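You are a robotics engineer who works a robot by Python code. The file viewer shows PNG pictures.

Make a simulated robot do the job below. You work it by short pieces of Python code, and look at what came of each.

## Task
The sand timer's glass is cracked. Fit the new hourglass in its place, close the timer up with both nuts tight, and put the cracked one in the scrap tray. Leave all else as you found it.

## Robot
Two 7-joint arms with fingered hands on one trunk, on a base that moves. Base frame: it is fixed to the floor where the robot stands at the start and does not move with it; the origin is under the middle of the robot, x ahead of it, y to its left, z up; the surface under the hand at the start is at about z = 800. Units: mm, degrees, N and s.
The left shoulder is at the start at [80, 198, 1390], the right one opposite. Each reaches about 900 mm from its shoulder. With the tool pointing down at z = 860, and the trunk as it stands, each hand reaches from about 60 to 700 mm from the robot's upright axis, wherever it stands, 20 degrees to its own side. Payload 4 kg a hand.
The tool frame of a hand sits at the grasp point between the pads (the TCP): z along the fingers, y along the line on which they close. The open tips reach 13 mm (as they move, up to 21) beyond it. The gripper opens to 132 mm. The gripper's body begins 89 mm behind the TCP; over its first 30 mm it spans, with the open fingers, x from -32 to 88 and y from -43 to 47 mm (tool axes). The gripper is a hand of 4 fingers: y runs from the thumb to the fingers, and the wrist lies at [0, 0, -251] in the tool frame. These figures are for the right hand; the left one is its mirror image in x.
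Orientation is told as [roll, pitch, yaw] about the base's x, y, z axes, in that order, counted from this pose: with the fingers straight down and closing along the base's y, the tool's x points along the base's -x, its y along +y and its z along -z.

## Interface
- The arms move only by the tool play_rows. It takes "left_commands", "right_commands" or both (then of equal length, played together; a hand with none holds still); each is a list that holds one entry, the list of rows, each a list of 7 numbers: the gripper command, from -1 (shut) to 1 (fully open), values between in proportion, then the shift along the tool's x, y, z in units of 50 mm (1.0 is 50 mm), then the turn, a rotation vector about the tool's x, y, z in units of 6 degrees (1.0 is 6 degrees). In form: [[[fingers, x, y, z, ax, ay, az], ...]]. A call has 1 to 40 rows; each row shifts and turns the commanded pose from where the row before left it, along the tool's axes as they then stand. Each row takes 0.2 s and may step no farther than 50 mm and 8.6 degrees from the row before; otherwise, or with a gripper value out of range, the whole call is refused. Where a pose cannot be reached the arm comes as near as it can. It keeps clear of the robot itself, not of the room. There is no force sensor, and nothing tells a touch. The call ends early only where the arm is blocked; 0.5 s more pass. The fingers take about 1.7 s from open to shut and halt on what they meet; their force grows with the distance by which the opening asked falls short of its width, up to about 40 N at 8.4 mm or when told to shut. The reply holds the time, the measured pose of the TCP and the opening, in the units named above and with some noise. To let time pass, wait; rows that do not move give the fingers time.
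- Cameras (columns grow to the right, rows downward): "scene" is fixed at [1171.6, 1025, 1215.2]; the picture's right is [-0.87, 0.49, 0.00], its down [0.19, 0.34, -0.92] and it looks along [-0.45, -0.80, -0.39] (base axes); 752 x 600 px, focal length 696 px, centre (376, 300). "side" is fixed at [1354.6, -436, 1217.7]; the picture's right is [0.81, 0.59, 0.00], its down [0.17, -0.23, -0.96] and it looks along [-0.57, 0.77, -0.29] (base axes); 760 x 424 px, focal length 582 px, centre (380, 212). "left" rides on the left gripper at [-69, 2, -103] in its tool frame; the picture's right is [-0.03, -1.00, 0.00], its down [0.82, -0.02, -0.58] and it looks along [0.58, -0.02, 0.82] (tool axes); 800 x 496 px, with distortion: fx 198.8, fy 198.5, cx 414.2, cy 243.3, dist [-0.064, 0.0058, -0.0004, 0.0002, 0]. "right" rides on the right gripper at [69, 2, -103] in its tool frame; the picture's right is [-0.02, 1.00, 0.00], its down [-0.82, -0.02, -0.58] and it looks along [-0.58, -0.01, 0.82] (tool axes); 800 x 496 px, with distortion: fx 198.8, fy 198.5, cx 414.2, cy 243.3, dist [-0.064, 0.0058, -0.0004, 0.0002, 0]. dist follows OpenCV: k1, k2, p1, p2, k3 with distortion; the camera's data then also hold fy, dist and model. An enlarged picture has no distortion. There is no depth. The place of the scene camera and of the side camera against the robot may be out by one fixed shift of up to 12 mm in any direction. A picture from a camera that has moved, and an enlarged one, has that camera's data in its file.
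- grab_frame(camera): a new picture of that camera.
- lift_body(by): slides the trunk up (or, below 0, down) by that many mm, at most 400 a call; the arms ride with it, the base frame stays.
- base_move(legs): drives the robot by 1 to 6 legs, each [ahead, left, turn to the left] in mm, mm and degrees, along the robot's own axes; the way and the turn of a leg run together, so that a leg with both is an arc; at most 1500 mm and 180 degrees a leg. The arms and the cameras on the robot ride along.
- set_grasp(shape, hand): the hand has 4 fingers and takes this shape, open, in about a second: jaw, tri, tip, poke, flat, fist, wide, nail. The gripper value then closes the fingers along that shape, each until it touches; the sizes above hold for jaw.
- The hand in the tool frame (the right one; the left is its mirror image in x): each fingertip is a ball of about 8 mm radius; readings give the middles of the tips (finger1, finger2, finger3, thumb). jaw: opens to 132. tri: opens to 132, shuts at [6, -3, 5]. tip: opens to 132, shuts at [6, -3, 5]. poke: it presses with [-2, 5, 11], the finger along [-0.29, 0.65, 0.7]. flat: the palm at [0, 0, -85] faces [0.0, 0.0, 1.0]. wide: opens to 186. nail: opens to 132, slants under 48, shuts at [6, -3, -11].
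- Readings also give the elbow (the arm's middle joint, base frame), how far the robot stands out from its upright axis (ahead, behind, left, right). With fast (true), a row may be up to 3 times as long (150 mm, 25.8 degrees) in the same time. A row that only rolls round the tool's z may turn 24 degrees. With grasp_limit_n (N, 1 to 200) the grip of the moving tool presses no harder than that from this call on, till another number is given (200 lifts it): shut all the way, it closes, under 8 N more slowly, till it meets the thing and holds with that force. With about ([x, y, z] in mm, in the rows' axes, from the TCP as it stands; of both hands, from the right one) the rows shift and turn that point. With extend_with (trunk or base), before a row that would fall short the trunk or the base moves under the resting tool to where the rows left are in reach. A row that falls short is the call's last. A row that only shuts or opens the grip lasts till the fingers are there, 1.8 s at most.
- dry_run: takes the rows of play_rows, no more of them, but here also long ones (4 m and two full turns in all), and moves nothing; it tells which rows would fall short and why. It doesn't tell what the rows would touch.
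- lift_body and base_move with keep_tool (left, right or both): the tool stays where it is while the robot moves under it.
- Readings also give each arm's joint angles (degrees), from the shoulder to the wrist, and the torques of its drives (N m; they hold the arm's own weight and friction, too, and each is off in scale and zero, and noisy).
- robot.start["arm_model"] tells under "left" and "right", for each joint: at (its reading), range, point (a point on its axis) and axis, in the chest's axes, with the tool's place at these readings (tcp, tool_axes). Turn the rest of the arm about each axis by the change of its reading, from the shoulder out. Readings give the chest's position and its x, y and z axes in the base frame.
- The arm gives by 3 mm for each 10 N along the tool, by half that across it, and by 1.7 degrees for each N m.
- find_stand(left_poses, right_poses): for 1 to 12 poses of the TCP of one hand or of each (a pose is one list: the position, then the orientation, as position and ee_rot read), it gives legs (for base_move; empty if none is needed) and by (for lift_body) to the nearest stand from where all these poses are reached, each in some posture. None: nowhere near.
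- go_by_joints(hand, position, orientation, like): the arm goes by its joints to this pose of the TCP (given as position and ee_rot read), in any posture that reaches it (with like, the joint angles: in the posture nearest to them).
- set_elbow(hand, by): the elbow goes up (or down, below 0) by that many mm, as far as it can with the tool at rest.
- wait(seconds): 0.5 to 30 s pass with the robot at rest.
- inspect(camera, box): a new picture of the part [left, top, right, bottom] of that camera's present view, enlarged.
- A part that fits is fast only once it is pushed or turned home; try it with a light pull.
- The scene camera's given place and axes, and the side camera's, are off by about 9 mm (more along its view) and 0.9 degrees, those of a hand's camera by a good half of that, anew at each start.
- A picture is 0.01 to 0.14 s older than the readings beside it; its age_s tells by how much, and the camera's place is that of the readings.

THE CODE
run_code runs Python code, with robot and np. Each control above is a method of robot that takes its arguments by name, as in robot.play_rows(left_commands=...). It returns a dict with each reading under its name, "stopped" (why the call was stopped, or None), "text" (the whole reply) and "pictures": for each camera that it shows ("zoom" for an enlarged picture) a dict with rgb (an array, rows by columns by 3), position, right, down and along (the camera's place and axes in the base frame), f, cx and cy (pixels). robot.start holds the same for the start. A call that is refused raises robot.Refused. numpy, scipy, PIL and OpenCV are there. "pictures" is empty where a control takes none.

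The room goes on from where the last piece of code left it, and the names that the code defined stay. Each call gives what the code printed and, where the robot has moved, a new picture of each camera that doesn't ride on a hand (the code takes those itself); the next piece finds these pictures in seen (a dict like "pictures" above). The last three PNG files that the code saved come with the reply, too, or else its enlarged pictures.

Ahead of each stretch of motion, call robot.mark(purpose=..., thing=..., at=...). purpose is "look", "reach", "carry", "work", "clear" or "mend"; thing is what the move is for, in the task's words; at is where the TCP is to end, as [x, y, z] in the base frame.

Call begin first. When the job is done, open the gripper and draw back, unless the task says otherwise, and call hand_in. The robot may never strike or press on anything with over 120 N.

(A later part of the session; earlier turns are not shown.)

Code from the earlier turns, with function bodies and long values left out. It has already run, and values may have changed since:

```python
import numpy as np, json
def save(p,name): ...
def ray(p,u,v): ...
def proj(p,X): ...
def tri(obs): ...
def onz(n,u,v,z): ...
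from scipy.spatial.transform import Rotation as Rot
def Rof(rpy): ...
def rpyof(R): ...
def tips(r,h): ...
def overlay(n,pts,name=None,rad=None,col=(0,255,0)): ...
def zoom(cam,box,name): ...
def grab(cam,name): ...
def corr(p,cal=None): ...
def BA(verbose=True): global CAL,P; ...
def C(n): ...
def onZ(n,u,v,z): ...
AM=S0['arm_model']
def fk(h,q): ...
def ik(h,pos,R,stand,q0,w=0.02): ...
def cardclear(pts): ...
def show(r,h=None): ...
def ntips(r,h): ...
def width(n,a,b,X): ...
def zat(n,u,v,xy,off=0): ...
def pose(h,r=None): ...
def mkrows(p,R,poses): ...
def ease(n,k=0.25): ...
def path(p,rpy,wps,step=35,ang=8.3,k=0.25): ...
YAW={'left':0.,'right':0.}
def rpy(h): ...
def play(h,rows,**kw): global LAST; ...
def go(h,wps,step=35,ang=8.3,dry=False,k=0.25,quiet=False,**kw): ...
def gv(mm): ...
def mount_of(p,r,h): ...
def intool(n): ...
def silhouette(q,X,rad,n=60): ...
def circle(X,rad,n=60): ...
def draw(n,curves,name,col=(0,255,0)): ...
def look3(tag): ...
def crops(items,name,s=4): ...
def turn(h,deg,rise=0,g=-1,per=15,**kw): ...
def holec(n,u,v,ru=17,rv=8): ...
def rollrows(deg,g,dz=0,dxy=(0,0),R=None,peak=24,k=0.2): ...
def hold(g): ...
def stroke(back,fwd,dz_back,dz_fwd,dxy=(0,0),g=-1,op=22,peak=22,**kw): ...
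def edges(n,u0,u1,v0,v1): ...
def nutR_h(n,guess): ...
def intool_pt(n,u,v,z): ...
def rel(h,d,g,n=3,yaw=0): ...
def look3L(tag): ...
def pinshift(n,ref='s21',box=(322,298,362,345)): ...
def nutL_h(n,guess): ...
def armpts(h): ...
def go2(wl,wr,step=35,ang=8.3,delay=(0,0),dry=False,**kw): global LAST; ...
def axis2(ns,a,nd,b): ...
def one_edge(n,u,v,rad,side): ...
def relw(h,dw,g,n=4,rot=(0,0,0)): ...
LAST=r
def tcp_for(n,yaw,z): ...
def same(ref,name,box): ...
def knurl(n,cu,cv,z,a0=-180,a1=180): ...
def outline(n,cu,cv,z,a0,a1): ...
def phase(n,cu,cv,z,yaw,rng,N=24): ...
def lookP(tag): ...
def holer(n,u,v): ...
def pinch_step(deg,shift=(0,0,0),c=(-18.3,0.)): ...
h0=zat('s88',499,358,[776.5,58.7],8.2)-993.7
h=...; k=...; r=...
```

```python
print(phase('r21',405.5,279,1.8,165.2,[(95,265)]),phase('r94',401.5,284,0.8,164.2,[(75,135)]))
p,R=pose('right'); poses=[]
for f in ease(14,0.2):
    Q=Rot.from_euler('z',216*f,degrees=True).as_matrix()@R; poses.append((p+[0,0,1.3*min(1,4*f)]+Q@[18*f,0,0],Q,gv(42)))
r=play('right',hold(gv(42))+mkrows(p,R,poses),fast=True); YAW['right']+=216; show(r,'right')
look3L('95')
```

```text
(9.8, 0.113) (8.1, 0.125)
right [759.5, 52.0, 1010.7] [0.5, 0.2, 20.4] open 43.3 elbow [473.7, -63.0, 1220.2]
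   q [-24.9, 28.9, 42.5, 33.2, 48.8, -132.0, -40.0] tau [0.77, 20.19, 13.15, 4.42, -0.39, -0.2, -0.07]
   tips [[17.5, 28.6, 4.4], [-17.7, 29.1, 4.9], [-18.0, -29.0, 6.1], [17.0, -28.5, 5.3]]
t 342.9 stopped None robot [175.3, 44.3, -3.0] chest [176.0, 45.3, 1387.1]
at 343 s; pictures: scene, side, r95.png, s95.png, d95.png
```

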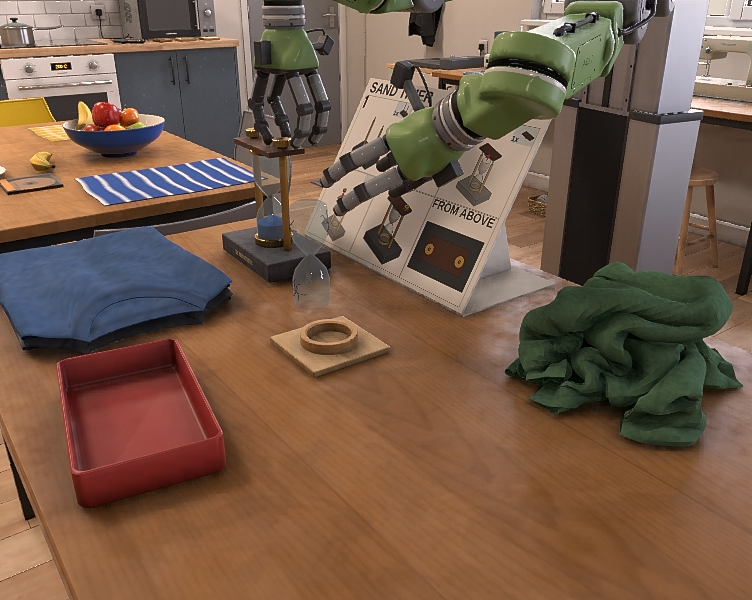

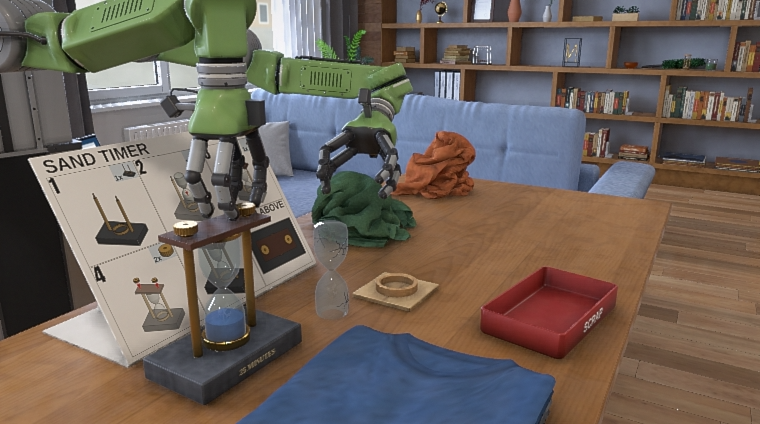

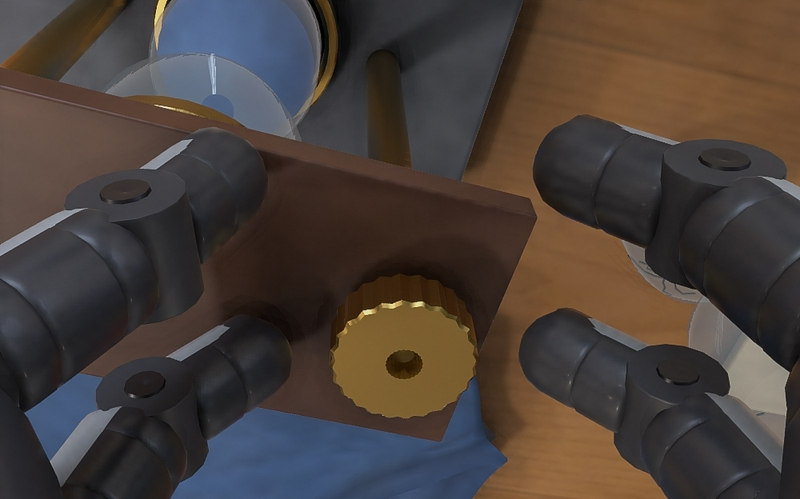

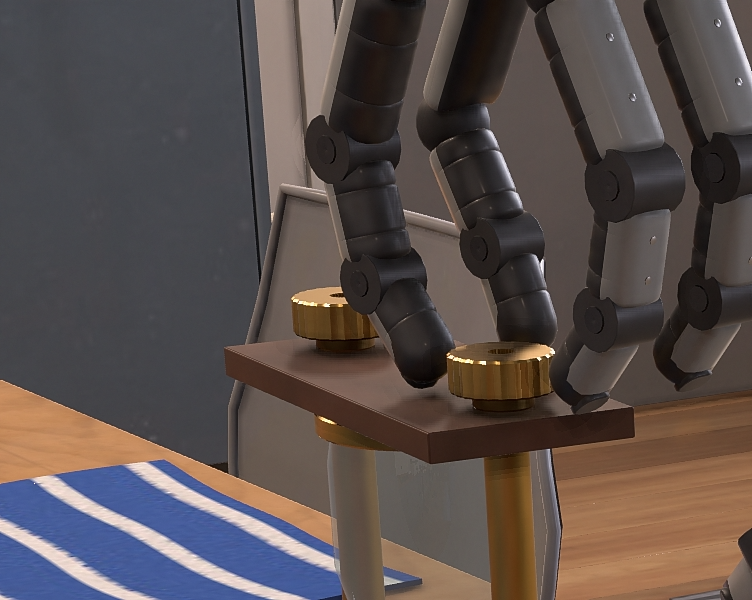

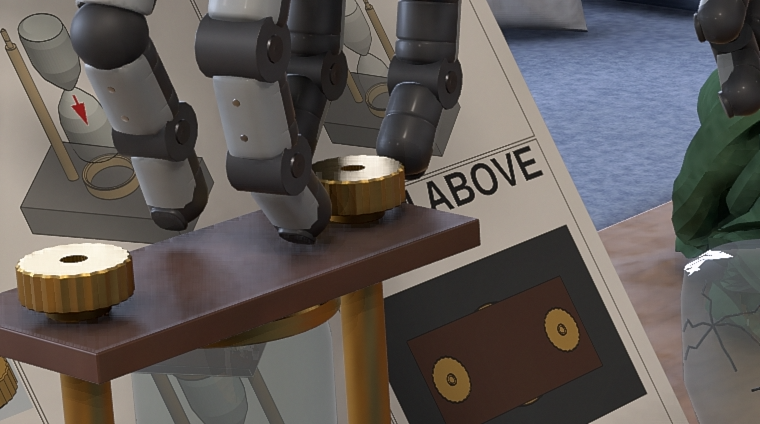

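```python
X=intool_pt('r95',403.5,364,2.4); print(X,phase('r95',403.5,364,2.4,20.4,[(110,250)]))
def pinch_rows(deg,dz=0,n=3,c=(-18.3,0.)):
    p,R=pose('right'); ax=p+R@[c[0],c[1],0]; poses=[]
    for f in ease(n,0.25 if n>4 else 0.4):
        Q=Rot.from_euler('z',deg*f,degrees=True).as_matrix(); poses.append((ax+Q@(p-ax)+[0,0,dz*f],Q@R,-1))
    YAW['right']+=deg; return mkrows(p,R,poses)
r=play('right',[[gv(38),(X[0]+18)/50,X[1]/50,0.7/50,0,0,0]]+hold(-1)*2,grasp_limit_n=40); show(r,'right'); look3L('96')
r=play('right',pinch_rows(-120,-0.3,20)); show(r,'right'); look3L('97'); print(pinshift('d97','d95',(15,240,135,300)))
crops([('r%d'%j,(330,290,480,440)) for j in (95,96,97)],'a.png',3)
```

```text
[-17.7   0.1   2.4] (6.7, 0.107)
right [757.0, 52.8, 1007.2] [0.5, 0.4, 20.3] open 7.1 elbow [471.5, -64.4, 1221.3]
   q [-25.0, 28.7, 42.4, 33.1, 48.8, -131.9, -39.9] tau [0.61, 22.77, 14.74, 5.96, -0.4, 0.15, 0.01]
   tips [[18.1, 4.3, 4.9], [-18.3, 17.1, 3.7], [-17.9, -18.0, 3.7], [18.4, -3.9, 3.0]]
t 348.7 stopped None robot [175.3, 44.2, -3.0] chest [174.6, 45.8, 1386.4]
right [780.8, 78.2, 1007.2] [0.5, 0.8, -99.9] open 6.7 elbow [488.0, -47.5, 1276.6]
   q [-26.5, 37.4, 48.3, 8.2, 37.7, -113.4, 70.7] tau [2.02, 21.54, 14.57, 4.77, -1.12, -1.37, 0.11]
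   tips [[18.1, 4.3, 4.9], [-18.3, 17.1, 3.7], [-17.9, -18.0, 3.7], [18.4, -3.9, 3.0]]
t 354.8 stopped None robot [175.3, 44.3, -3.0] chest [176.2, 46.2, 1387.6]
Traceback (most recent call last):
  File "code97", line 9, in <module>
    r=play('right',pinch_rows(-120,-0.3,20)); show(r,'right'); look3L('97'); print(pinshift('d97','d95',(15,240,135,300)))
                                                                                   ~~~~~~~~^^^^^^^^^^^^^^^^^^^^^^^^^^^^^^
  File "code38", line 5, in pinshift
    s=cv2.matchTemplate(b[v0-m:v1+m,u0-m:u1+m],a[v0:v1,u0:u1],cv2.TM_CCOEFF_NORMED); v,u=np.unravel_index(s.argmax(),s.shape); return int(u-m),int(v-m),round(float(s.max()),2)
cv2.error: OpenCV(4.12.0) /io/opencv/modules/imgproc/src/templmatch.cpp:1179: error: (-215:Assertion failed) _img.size().height <= _templ.size().height && _img.size().width <= _templ.size().width in function 'matchTemplate'
at 356 s; pictures: scene, side, r97.png, s97.png, d97.png
```

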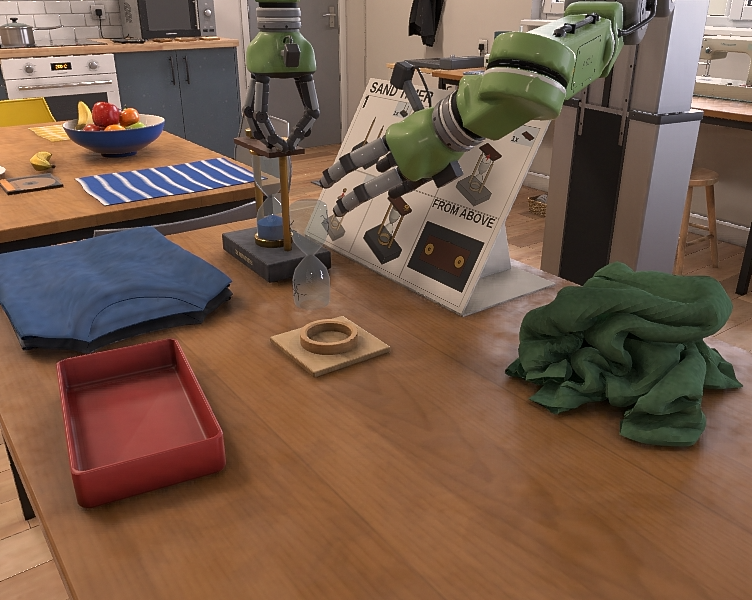

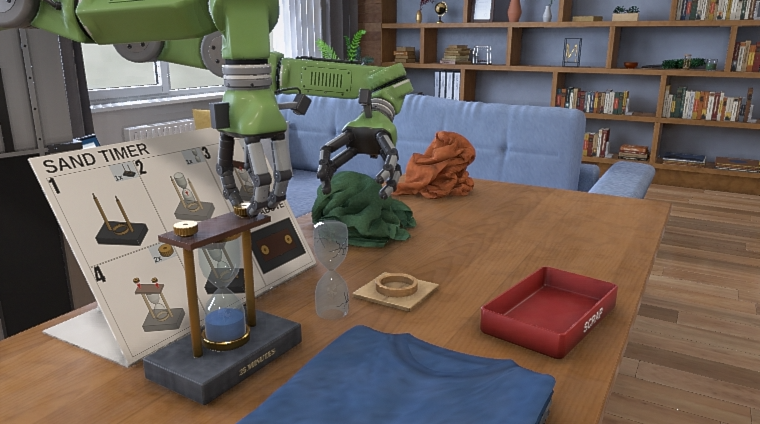

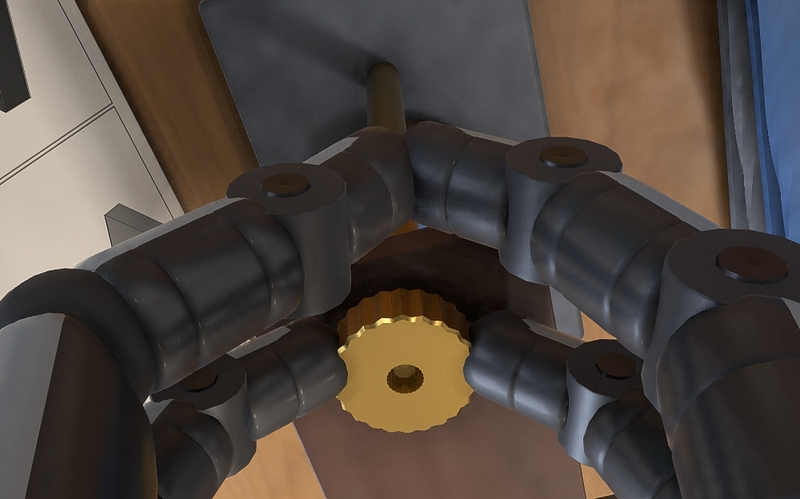

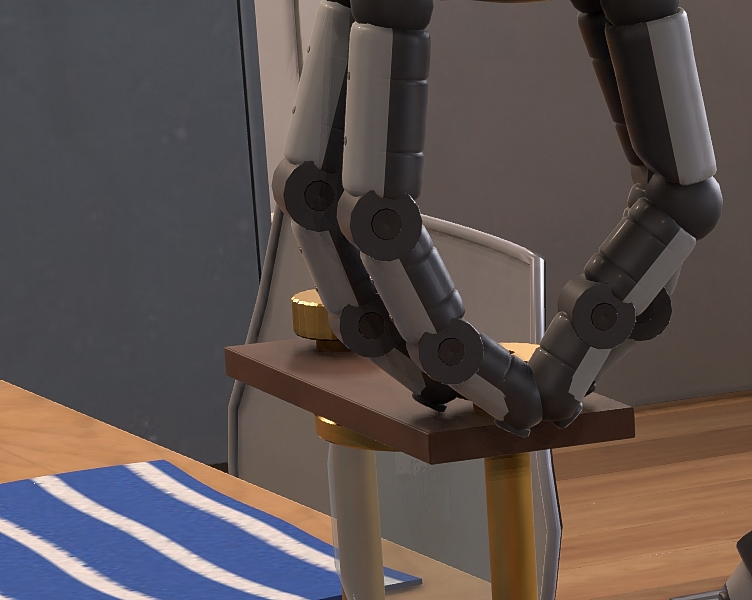

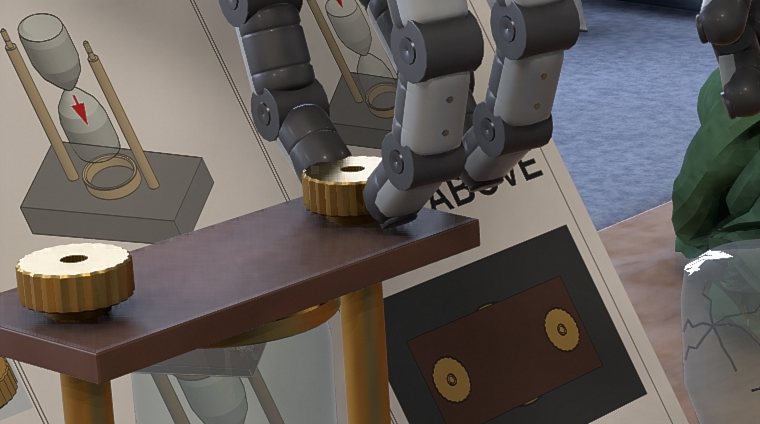

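```python
print(phase('r96',406,377,0,20.3,[(125,235)]),phase('r97',405,380,0,-99.9,[(125,235)]),pinshift('d97','d95',(30,240,130,300)))
k=98
for i in range(4):
    r=play('right',pinch_rows(-8,0.25,3,c=(-19,0))); look3L(str(k))
    ps=pinshift('d%d'%k,'d95',(30,240,130,300)); print(k,r['right_position'],r['right_ee_rot'],'tau',r['right_joint torques'],ps,r['right_fingertips'][1:3],phase('r%d'%k,405,380,0,r['right_ee_rot'][2],[(125,235)])); k+=1
    if abs(ps[0])>5 or abs(r['right_joint torques'][6])>0.4: break
crops([('r%d'%j,(330,300,480,450)) for j in range(96,k)],'a.png',2)
```

```text
(4.2, 0.114) (6.8, 0.109) (0, 0, 1.0)
98 [781.6, 79.0, 1008.0] [0.7, 0.9, -108.1] tau [2.39, 23.0, 15.55, 5.39, -1.04, -1.28, 0.02] (0, 0, 0.99) [[-18.3, 17.1, 3.7], [-17.9, -18.0, 3.7]] (13.5, 0.102)
99 [785.2, 77.6, 1007.4] [0.8, 0.9, -115.8] tau [2.95, 23.9, 14.72, 5.12, -1.41, -0.93, 0.04] (0, 0, 0.99) [[-18.3, 17.1, 3.7], [-17.9, -18.0, 3.7]] (5.5, 0.104)
100 [786.6, 75.2, 1007.4] [0.6, 0.7, -123.7] tau [2.19, 23.61, 15.0, 5.31, -0.88, -0.63, -0.02] (0, 0, 0.99) [[-18.3, 17.1, 3.7], [-17.9, -18.0, 3.7]] (12.6, 0.111)
101 [789.7, 74.3, 1008.2] [0.9, 0.9, -131.8] tau [2.97, 23.98, 14.58, 5.23, -1.18, -1.32, 0.05] (0, -1, 0.98) [[-18.3, 17.1, 3.7], [-17.9, -18.0, 3.7]] (4.7, 0.108)
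at 367 s; pictures: scene, side, s101.png, d101.png, a.png
```

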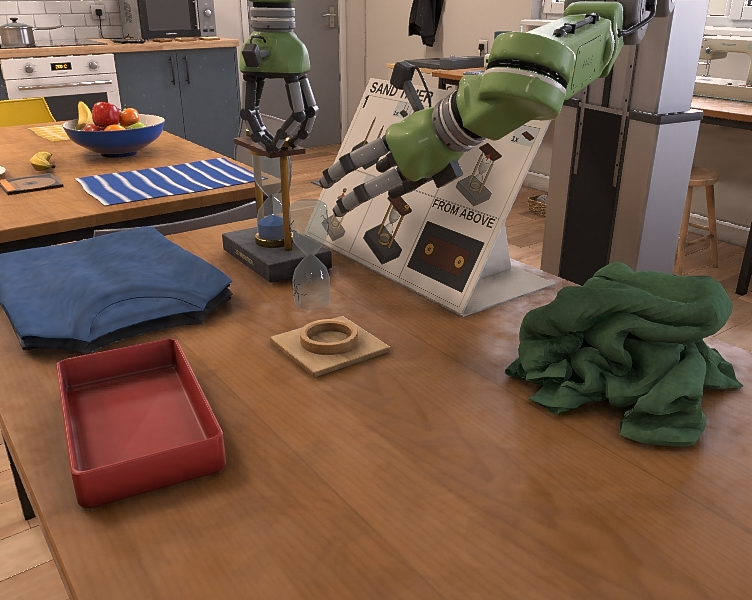

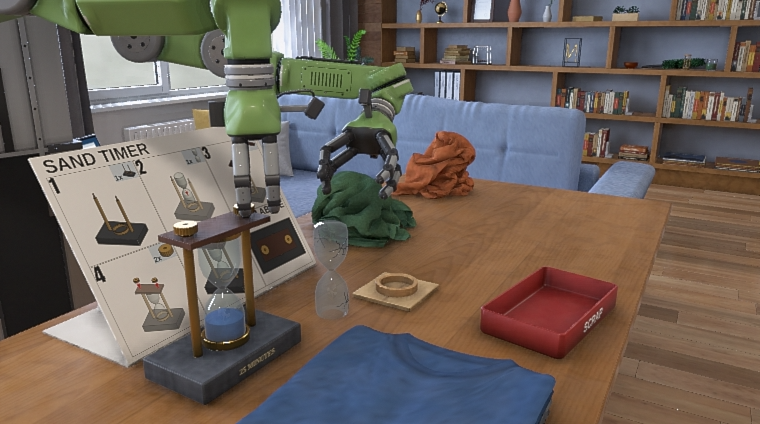

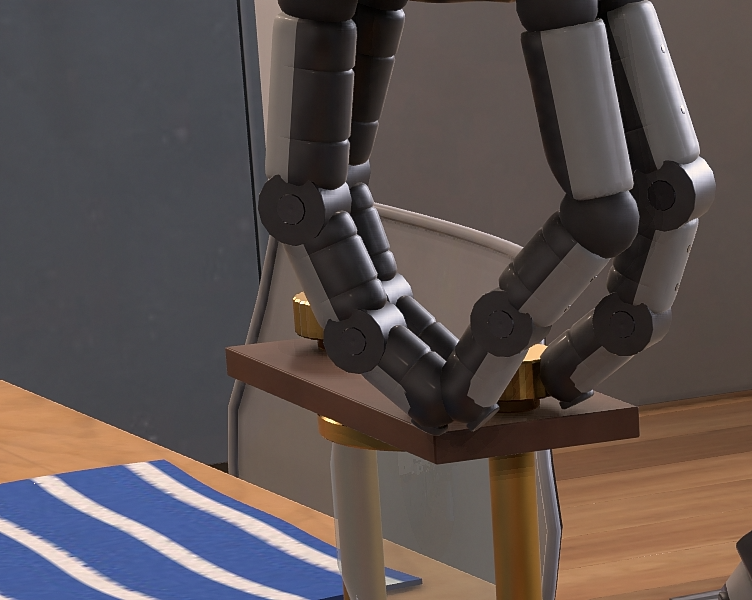

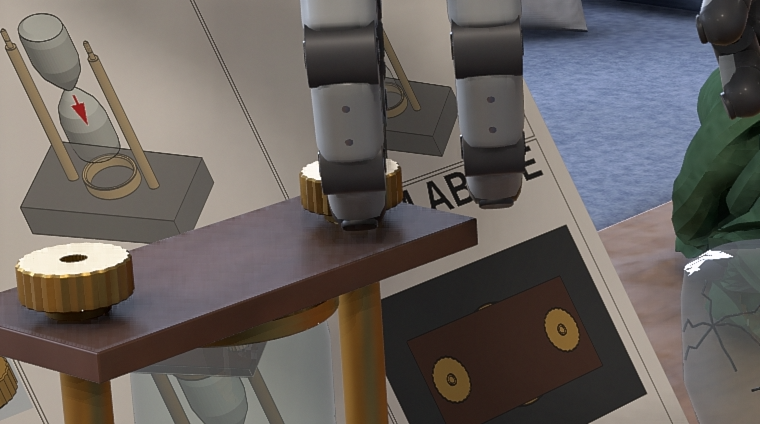

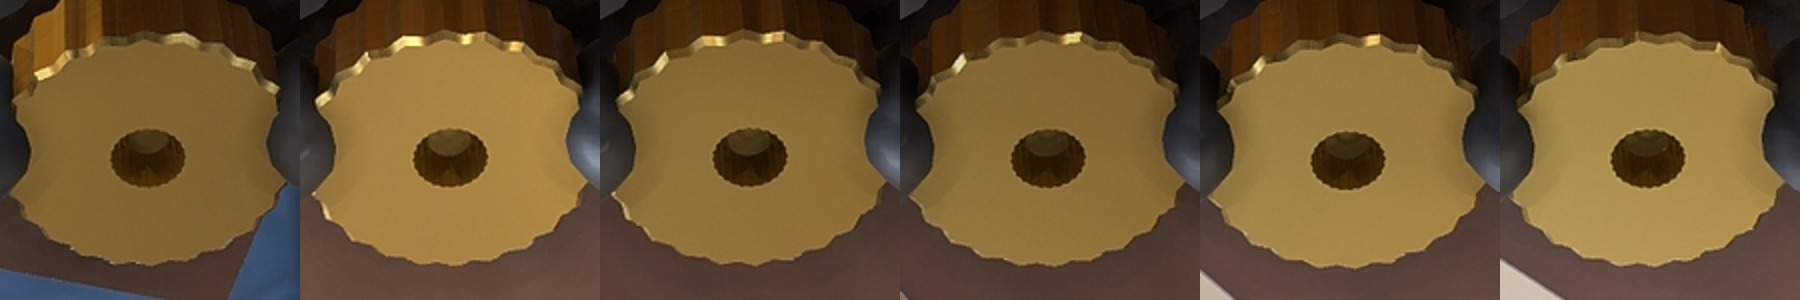

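```python
def axes_pts(h,q):
    m=AM[h]; R=np.eye(3); t=np.zeros(3); out=[]
    for i in range(7):
        p=np.array(m['point'][i]); a=np.array(m['axis'][i]); a=a/np.linalg.norm(a); out.append((R@p+t,R@a))
        Ri=Rot.from_rotvec(a*np.radians(q[i]-m['at'][i])).as_matrix(); t=R@(p-Ri@p)+t; R=R@Ri
    return out,R@np.array(m['tcp'])+t,R@np.array(m['tool_axes']).T
def wrench(pos,yaw,tau,q0):
    q,e,_=ik('right',np.array(pos),Rof([0,0,yaw]),[176,45.5,1386,-3],np.array(q0)); ax,t,R=axes_pts('right',q); c=t+R@[-19,0,4]
    J=np.array([np.r_[np.cross(a,c-p)/1000,-a[2]] for p,a in ax]); base=np.array([1.05,20.6,13.6,4.7,-0.25,-0.15,-0.05]); W=1/np.array([0.35,0.9,0.7,0.5,0.08,0.08,0.05])
    w=np.linalg.lstsq(J*W[:,None],(np.array(tau)-base)*W,rcond=None)[0]; return np.r_[R.T@w[:3],w[3]].round(2)
qR=[-17.4,28,61,5,39,-116,50]; qL=LAST['right_joint angles']
for pos,yaw,tau in [([772.5,-18.9,1008.9],-60.1,[2.72,20.41,13.61,4.68,-1.13,-0.62,-0.02]),([775.1,-18.7,1008.8],-67.3,[4.23,20.13,14.31,4.69,-1.45,-0.52,0.02]),([777.6,-17.3,1009],-75,[3.25,21.58,14.06,4.98,-1.54,-0.59,0.12]),([781,-17.2,1009.5],-83.2,[3.42,20.25,13.49,3.87,-1.08,-0.87,0.16]),([782.5,-16.8,1008.4],-91.3,[3.03,19.86,13.93,4.72,-1.26,-0.49,0.16]),([786,-16.4,1008.8],-99.3,[3.13,21.07,12.24,4.84,-1.01,-1.1,0.27]),([789.7,-17.7,1009.6],-107.1,[3.9,21.12,13.2,4.09,-1.0,-0.79,0.21])]: print('R',yaw,wrench(pos,yaw,tau,qR))
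for pos,yaw,tau in [([780.8,78.2,1007.2],-99.9,[2.02,21.54,14.57,4.77,-1.12,-1.37,0.11]),([781.6,79,1008],-108.1,[2.39,23.0,15.55,5.39,-1.04,-1.28,0.02]),([785.2,77.6,1007.4],-115.8,[2.95,23.9,14.72,5.12,-1.41,-0.93,0.04]),([786.6,75.2,1007.4],-123.7,[2.19,23.61,15.0,5.31,-0.88,-0.63,-0.02]),([789.7,74.3,1008.2],-131.8,[2.97,23.98,14.58,5.23,-1.18,-1.32,0.05])]: print('L',yaw,wrench(pos,yaw,tau,qL))
print(qL)
```

```text
R -60.1 [-3.22 -0.97  0.01  0.01]
R -67.3 [-5.09  0.83  0.84  0.09]
R -75 [-4.7   0.74 -0.84  0.18]
R -83.2 [-3.57 -1.67 -0.23  0.18]
R -91.3 [-3.53  1.39  0.31  0.23]
R -99.3 [-4.19 -2.39 -1.95  0.27]
R -107.1 [-3.72  0.06 -0.48  0.27]
L -99.9 [-4.94 -2.54 -5.04  0.1 ]
L -108.1 [-4.62 -1.27 -6.61  0.04]
L -115.8 [-3.64  2.2  -4.35  0.12]
L -123.7 [-1.89  1.39 -4.16  0.05]
L -131.8 [-4.89  1.41 -6.17  0.12]
[-26.2, 40.7, 48.2, 2.0, 34.5, -108.7, 99.8]
at 367 s; pictures: none, as the robot has not moved
```

```python
for i in range(5):
    r=play('right',pinch_rows(-8,-0.2 if i<2 else 0,3,c=(-18.5,0))); look3L(str(k))
    w=wrench(r['right_position'],r['right_ee_rot'][2],r['right_joint torques'],r['right_joint angles'])
    ps=pinshift('d%d'%k,'d95',(30,240,130,300)); print(k,r['right_position'],r['right_ee_rot'],'tau7',r['right_joint torques'][6],w,ps,phase('r%d'%k,405,380,0,r['right_ee_rot'][2],[(125,235)])); k+=1
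    if abs(ps[0])>6 or w[3]>0.27 or r['stopped']: break
crops([('r%d'%j,(330,300,480,450)) for j in range(101,k)],'a.png',2)
```

```text
102 [790.3, 71.9, 1007.8] [0.9, 1.0, -139.8] tau7 0.01 [-4.17  1.54 -6.1   0.09] (0, -1, 0.98) (12.1, 0.11)
103 [792.4, 70.3, 1008.9] [1.1, 0.6, -147.6] tau7 0.09 [-3.09  0.15 -7.51  0.15] (0, -1, 0.98) (5.0, 0.103)
104 [794.3, 67.5, 1007.8] [0.6, 0.7, -155.4] tau7 0.13 [-4.78  1.15 -7.53  0.21] (-1, -1, 0.99) (12.2, 0.115)
105 [795.6, 64.6, 1009.3] [0.9, 0.7, -163.7] tau7 0.29 [-2.58  1.37 -6.65  0.35] (-1, 0, 0.98) (4.8, 0.11)
at 377 s; pictures: scene, side, s105.png, d105.png, a.png
```

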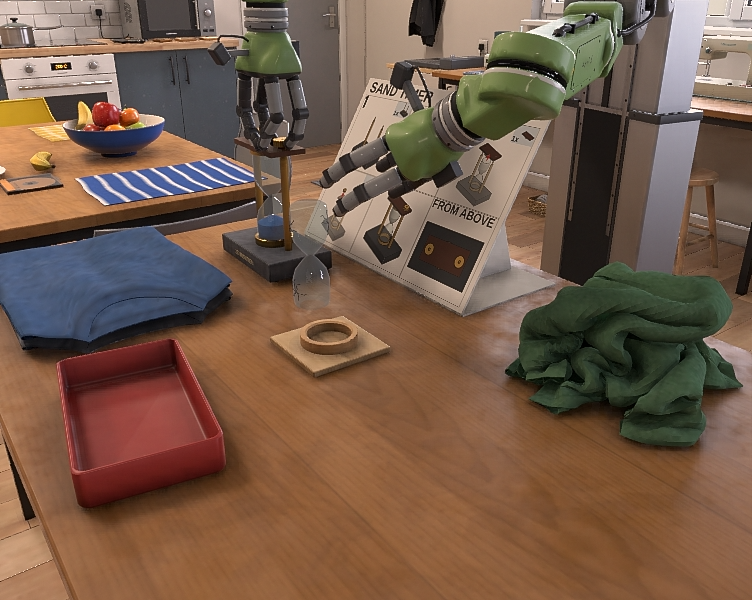

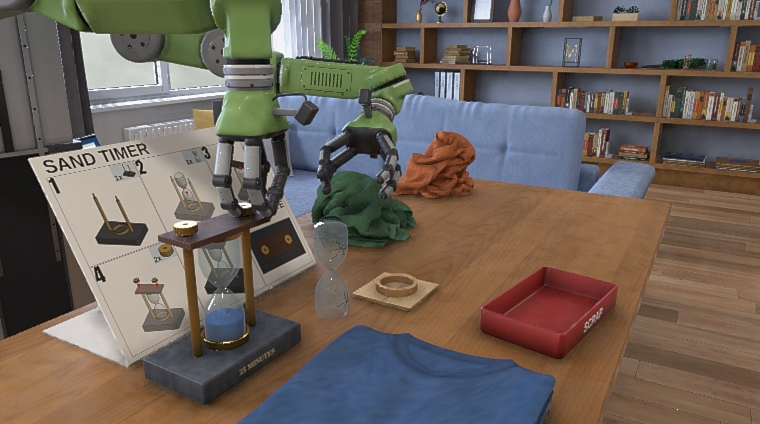

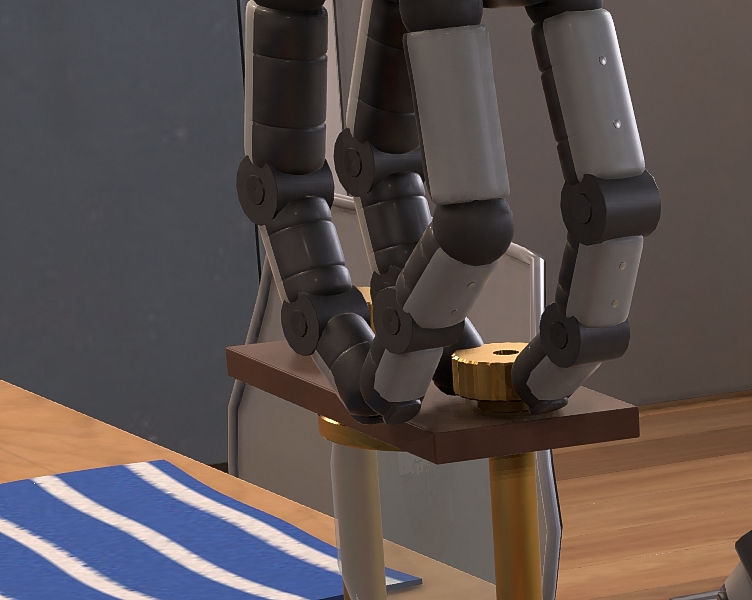

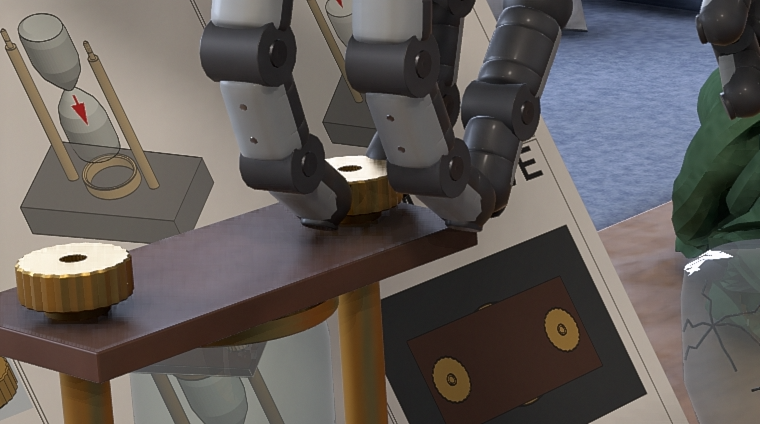

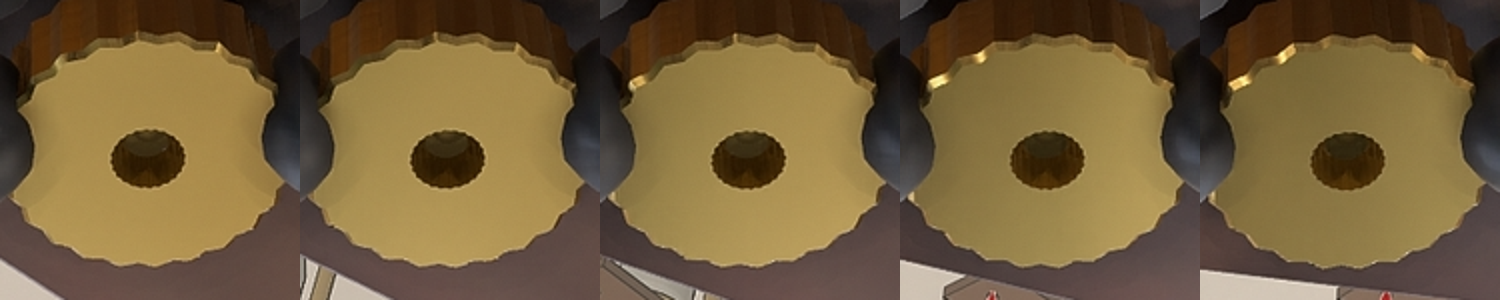

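```python
grab('scene','s0'); grab('side','d0'); grab('left','l0')
print(P.keys())
```

```text
dict_keys(['nutR', 'nutL', 'pl+-', 'pl++', 'pl-+', 'pl--', 'b+-', 'b++', 'b--', 'b-+', 'waistN', 'co++', 'co+-', 'cardTR', 'cardTL', 'cardBL', 'cardBR', 'foot-+', 'foot--', 'tr++', 'tr+-', 'tr--', 'tr-+'])
at 380 s; pictures: s0.png, d0.png, l0.png
```

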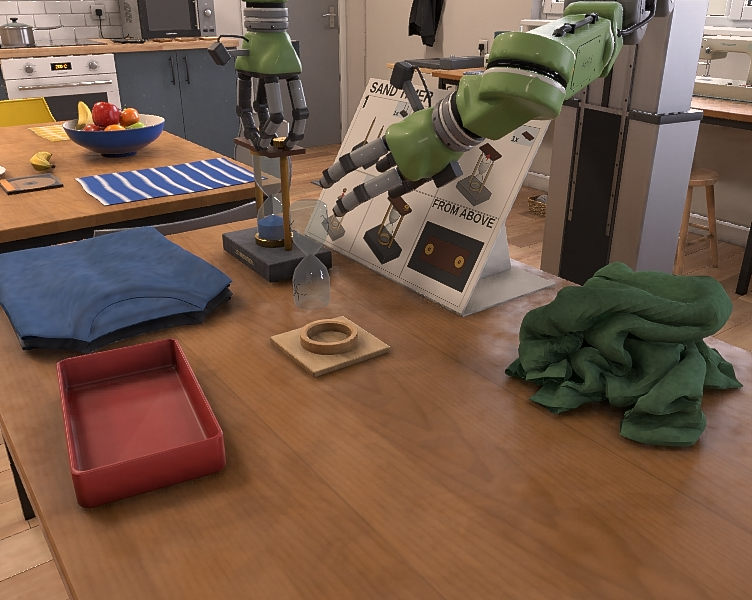

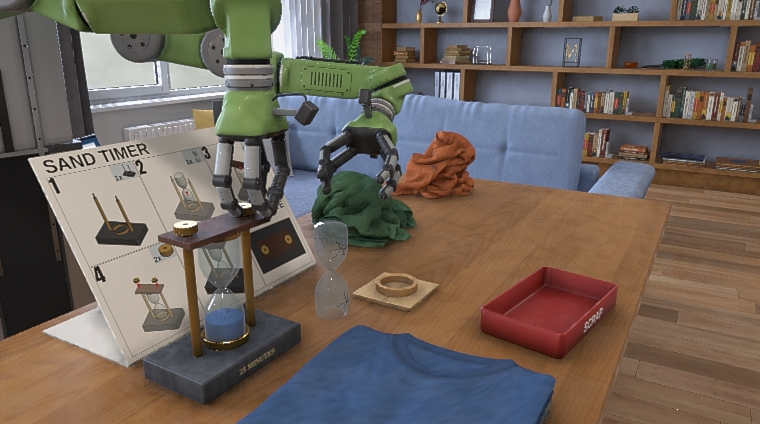

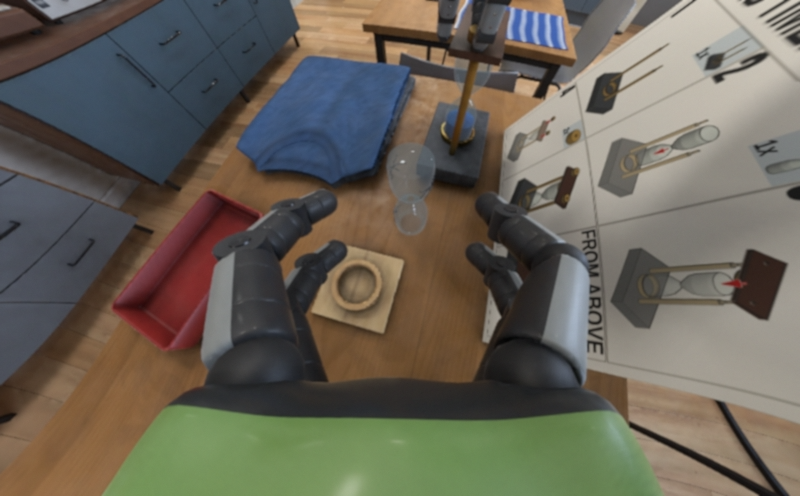

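```python
st=[177.3,46,1387.7,-3]
qR=np.array(LAST['right_joint angles']); qL=np.array(LAST['left_joint angles'])
for pos,a in [((795.6,64.6,1060),(0,0,-164)),((740,-100,1110),(0,0,-140)),((660,-290,1150),(0,0,-110))]:
    qR,e,pts=ik('right',np.array(pos,float),Rof(a),st,qR); print('R',pos,qR.round(),round(e,1),round(cardclear(pts)),round(cardclear(pts-[0,0,120])),pts[3].round())
for pos,a in [((799,204,927),(0,-56,-70)),((805,210,990),(0,-56,-66)),((930,290,1035),(0,-56,-30)),((1058,349.5,1040),(0,-56,7)),((1058,349.5,1055),(0,-56,7))]:
    qL,e,pts=ik('left',np.array(pos,float),Rof(a),st,qL); print('L',pos,qL.round(),round(e,1),round(cardclear(pts)),round(cardclear(pts-[0,0,pos[2]-930])),pts[3].round())
print(AM['left']['range'])
print({k:np.round(v,1) for k,v in P.items() if k.startswith('tr') or k.startswith('card')})
zoom('left',[300,110,520,320],'lz'); zoom('scene',[240,165,385,320],'sz'); zoom('side',[250,200,410,335],'dz')
```

```text
R (795.6, 64.6, 1060) [ -25.   46.   46.    3.   40. -118.  136.] 0.0 236 120 [ 510.  -50. 1316.]
R (740, -100, 1110) [ -10.   14.   75.   27.   68. -157.  125.] 0.0 204 87 [ 452. -133. 1259.]
R (660, -290, 1150) [  15.    2.   94.   23.   73. -163.   76.] 19.3 264 179 [ 404. -208. 1273.]
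L (799, 204, 927) [ 22.  13.  49.  13.  87. -98.  18.] 0.0 71 74 [ 458.  305. 1180.]
L (805, 210, 990) [  23.    5.   61.   21.   88. -102.   31.] 0.0 85 30 [ 435.  299. 1185.]
L (930, 290, 1035) [ 21.  11.  60.  20.  65. -67.  46.] 0.0 119 20 [ 458.  300. 1204.]
L (1058, 349.5, 1040) [ 11.  48.  23.  11.  10. -31.  95.] 0.0 196 88 [ 557.  281. 1256.]
L (1058, 349.5, 1055) [ 11.  46.  27.  13.  11. -34.  96.] 0.0 196 71 [ 553.  280. 1257.]
[[-107.0, 107.0], [-66.0, 124.0], [-26.0, 95.0], [2.0, 147.0], [-164.0, 164.0], [-164.0, 164.0], [-172.0, 172.0]]
{'cardTR': array([ 540.1,  -96.3, 1065.1]), 'cardTL': array([ 494.1,  322.7, 1064.7]), 'cardBL': array([639.2, 337.4, 803.6]), 'cardBR': array([688.4, -77. , 808.5]), 'tr++': array([1150.5,  492.3,  840.1]), 'tr+-': array([1138.3,  280.9,  840. ]), 'tr--': array([1014. ,  289.9,  840.1]), 'tr-+': array([1027. ,  498.4,  839.5])}
at 383 s; pictures: lz.png, sz.png, dz.png
```

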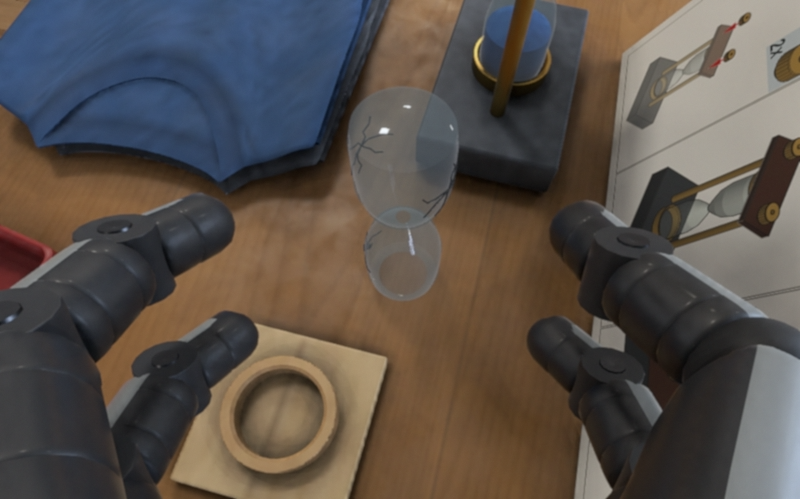

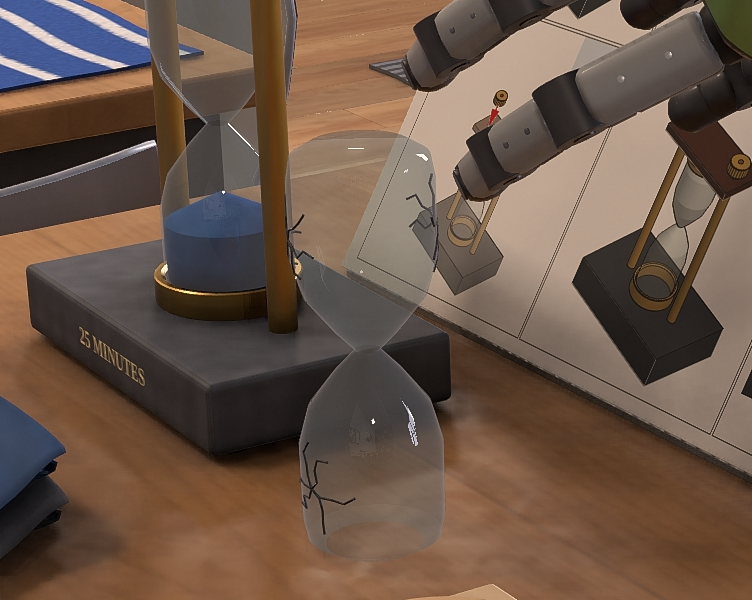

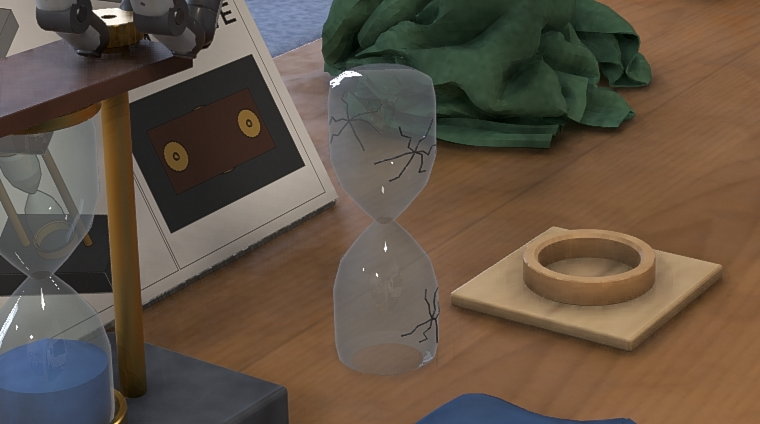

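```python
print(tri([(C('sz'),368,348),(C('dz'),385,220)]))
print(tri([(C('sz'),368,348),(C('dz'),385,220),(C('lz'),403,218)]))
qR0=np.array(LAST['right_joint angles'])
for seq in ([((795.6,64.6,1062),(0,0,-164)),((760,-100,1075),(0,0,-130)),((660,-340,1075),(0,0,-70))],
            [((795.6,64.6,1062),(0,0,-164)),((760,-100,1075),(0,0,-135)),((680,-340,1075),(0,0,-90))]):
    qR=qR0
    for pos,a in seq:
        qR,e,pts=ik('right',np.array(pos,float),Rof(a),st,qR); print('R',pos,qR.round(),round(e,1),round(cardclear(pts)),round(cardclear(pts-[0,0,120])),pts[3].round())
    go('right',[(p,a,gv(42)) for p,a in seq],dry=True)
go('left',[((799,204,927),(0,-56,-70),gv(84))],step=25,dry=True)
```

```text
(array([800.1, 200.7, 875.6]), [0.2, 0.2])
(array([799.9, 200.7, 875.5]), [0.3, 0.3, 0.4])
R (795.6, 64.6, 1062) [ -25.   46.   47.    3.   40. -118.  136.] 0.0 237 121 [ 510.  -50. 1317.]
R (760, -100, 1075) [  -9.   17.   72.   20.   54. -140.  100.] 0.0 196 80 [ 461. -133. 1262.]
R (660, -340, 1075) [  21.   -3.   84.   33.   64. -153.   21.] 0.0 245 182 [ 393. -222. 1231.]
17 every row is in reach
right fingertips at the last pose, as now bent (base frame): [[654.0, -321.0, 1071.0], [678.0, -351.0, 1072.0], [645.0, -363.0, 1072.0], [646.0, -324.0, 1073.0]]
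R (795.6, 64.6, 1062) [ -25.   46.   47.    3.   40. -118.  136.] 0.0 237 121 [ 510.  -50. 1317.]
R (760, -100, 1075) [  -9.   17.   72.   20.   54. -140.  105.] 0.0 196 80 [ 461. -133. 1262.]
R (680, -340, 1075) [  20.    3.   82.   29.   61. -149.   38.] 0.0 246 180 [ 408. -226. 1239.]
17 every row is in reach
right fingertips at the last pose, as now bent (base frame): [[681.0, -322.0, 1071.0], [692.0, -358.0, 1072.0], [657.0, -358.0, 1072.0], [672.0, -322.0, 1073.0]]
6 every row is in reach
left fingertips at the last pose, as now bent (base frame): [[849.0, 209.0, 939.0], [842.0, 228.0, 909.0], [749.0, 194.0, 909.0], [757.0, 175.0, 939.0]]
at 386 s; pictures: scene, side
```

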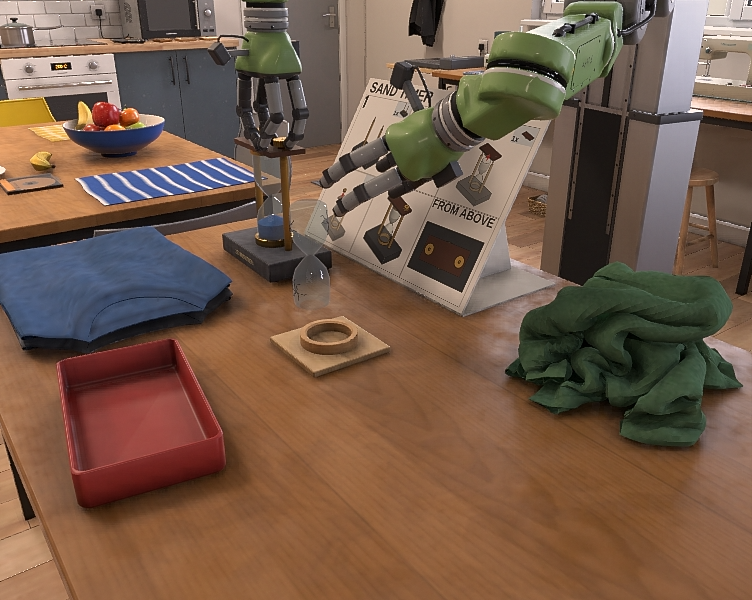

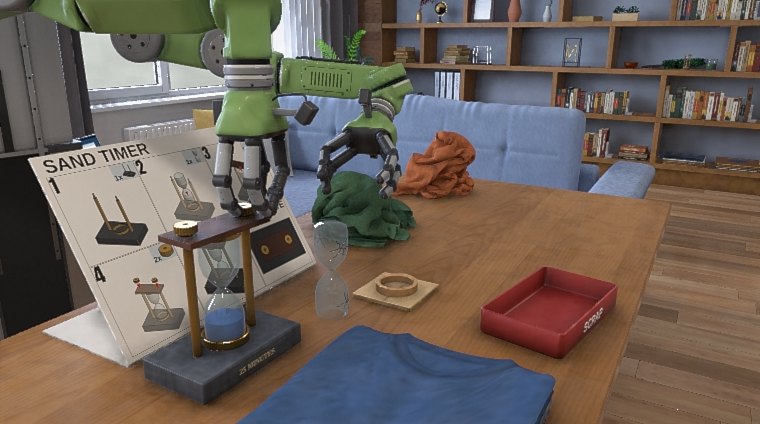

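```python
robot.mark(purpose='clear',thing='nut',at=[680,-340,1075])
r=play('right',hold(gv(42))*2); print(r['right_opening'],r['right_fingertips'])
robot.mark(purpose='reach',thing='cracked hourglass',at=[798.7,204.5,927])
g=gv(42)
r=go2([((798.7,204.5,927),(0,-56,-70),gv(84))],
      [((795.6,64.6,1062),(0,0,-164),g),((760,-100,1075),(0,0,-135),g),((680,-340,1075),(0,0,-90),g)],delay=(7,0))
zoom('scene',[200,90,400,320],'sz'); zoom('side',[140,180,410,380],'dz'); grab('left','l1')
```

```text
42.2 [[17.6, 28.9, 4.9], [-17.7, 29.1, 5.3], [-18.2, -28.9, 4.6], [17.8, -29.3, 5.2]]
left [798.5, 204.6, 925.7] [0.0, -56.0, -69.9] open 81.9 elbow [451.3, 303.2, 1168.8]
   q [22.6, 12.7, 46.3, 18.8, 87.2, -99.5, 20.6] tau [0.93, 14.92, 12.41, 5.99, 0.73, 0.19, 0.08]
   tips [[-17.4, 49.3, 4.8], [17.5, 49.5, 4.7], [17.9, -50.3, 4.8], [-19.6, -49.8, 4.8]]
right [681.2, -341.6, 1074.0] [-0.1, 0.1, -90.0] open 42.2 elbow [403.3, -225.3, 1257.8]
   q [19.8, 2.4, 87.8, 19.8, 55.7, -142.2, 32.8] tau [0.3, 16.06, 12.77, 4.2, -0.11, -0.15, -0.03]
   tips [[17.6, 28.9, 4.9], [-17.7, 29.1, 5.3], [-18.2, -28.9, 4.6], [17.8, -29.3, 5.2]]
t 392.0 stopped None robot [175.3, 44.2, -3.0] chest [174.1, 43.8, 1387.6]
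at 392 s; pictures: scene, side, sz.png, dz.png, l1.png
```

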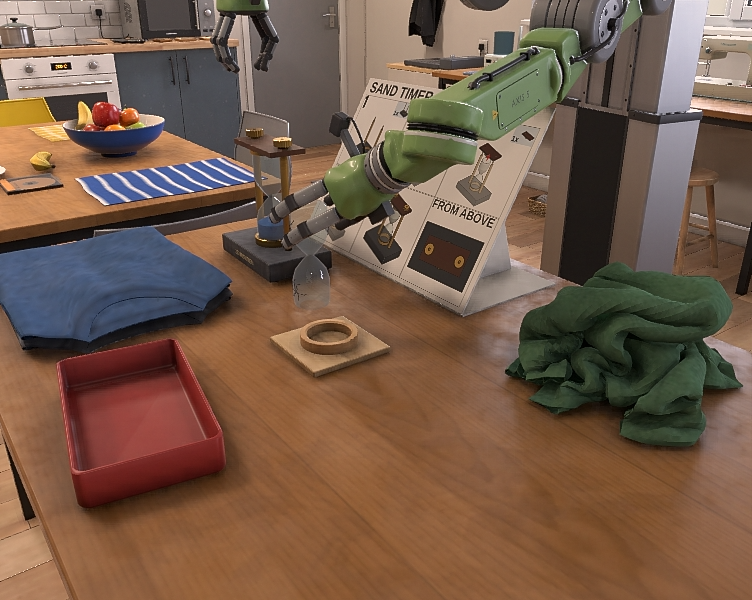

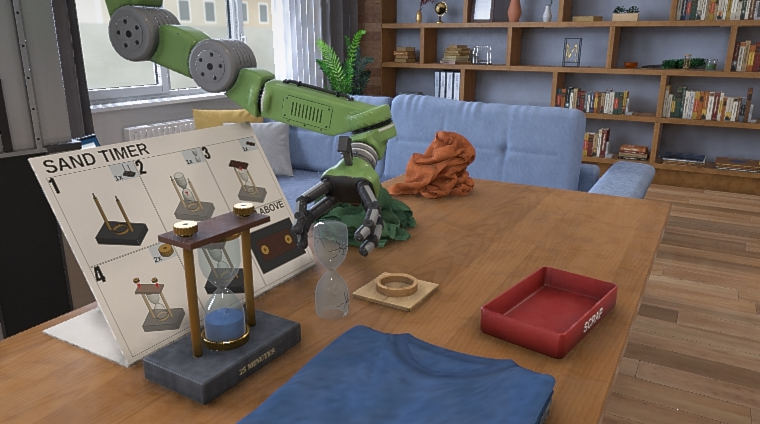

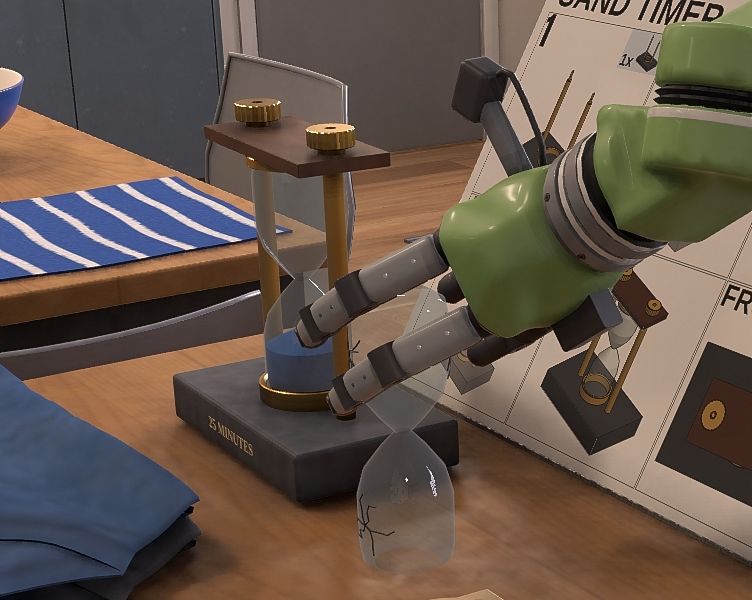

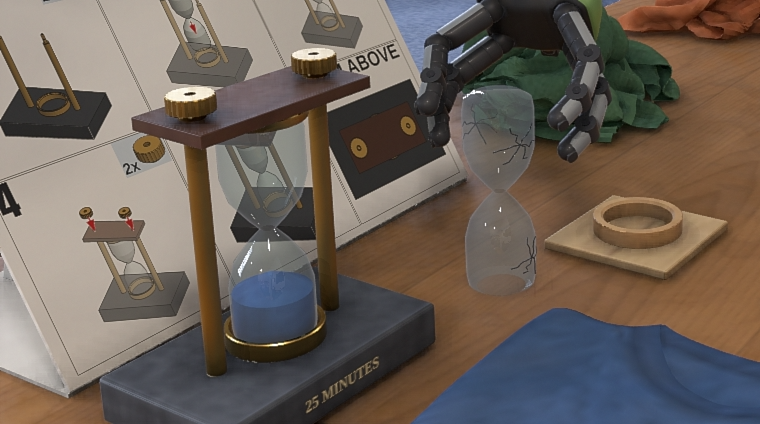

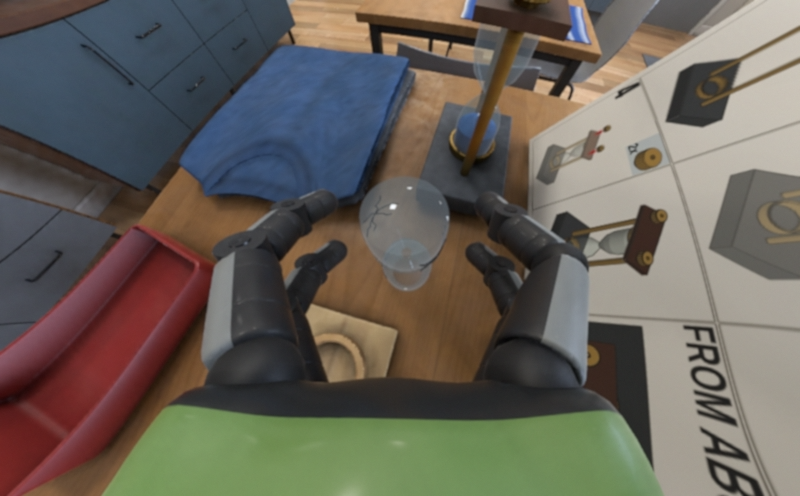

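```python
robot.mark(purpose='reach',thing='cracked hourglass',at=[798.7,204.5,926])
r=play('left',hold(-1),grasp_limit_n=7.5); show(r,'left')
zoom('scene',[240,165,385,320],'sz2'); zoom('side',[250,200,410,335],'dz2'); zoom('left',[300,130,520,320],'lz2')
```

```text
left [798.2, 204.5, 925.5] [0.0, -56.0, -69.9] open 43.1 elbow [448.2, 304.6, 1167.6]
   q [22.6, 12.7, 46.3, 18.8, 87.2, -99.5, 20.6] tau [1.07, 16.17, 12.02, 5.92, 0.8, 0.31, 0.03]
   tips [[-18.2, 29.6, 5.6], [18.0, 28.2, 5.3], [18.5, -28.7, 4.5], [-19.4, -29.2, 4.9]]
t 394.1 stopped None robot [175.3, 44.3, -3.0] chest [174.0, 43.7, 1387.6]
at 394 s; pictures: scene, side, sz2.png, dz2.png, lz2.png
```

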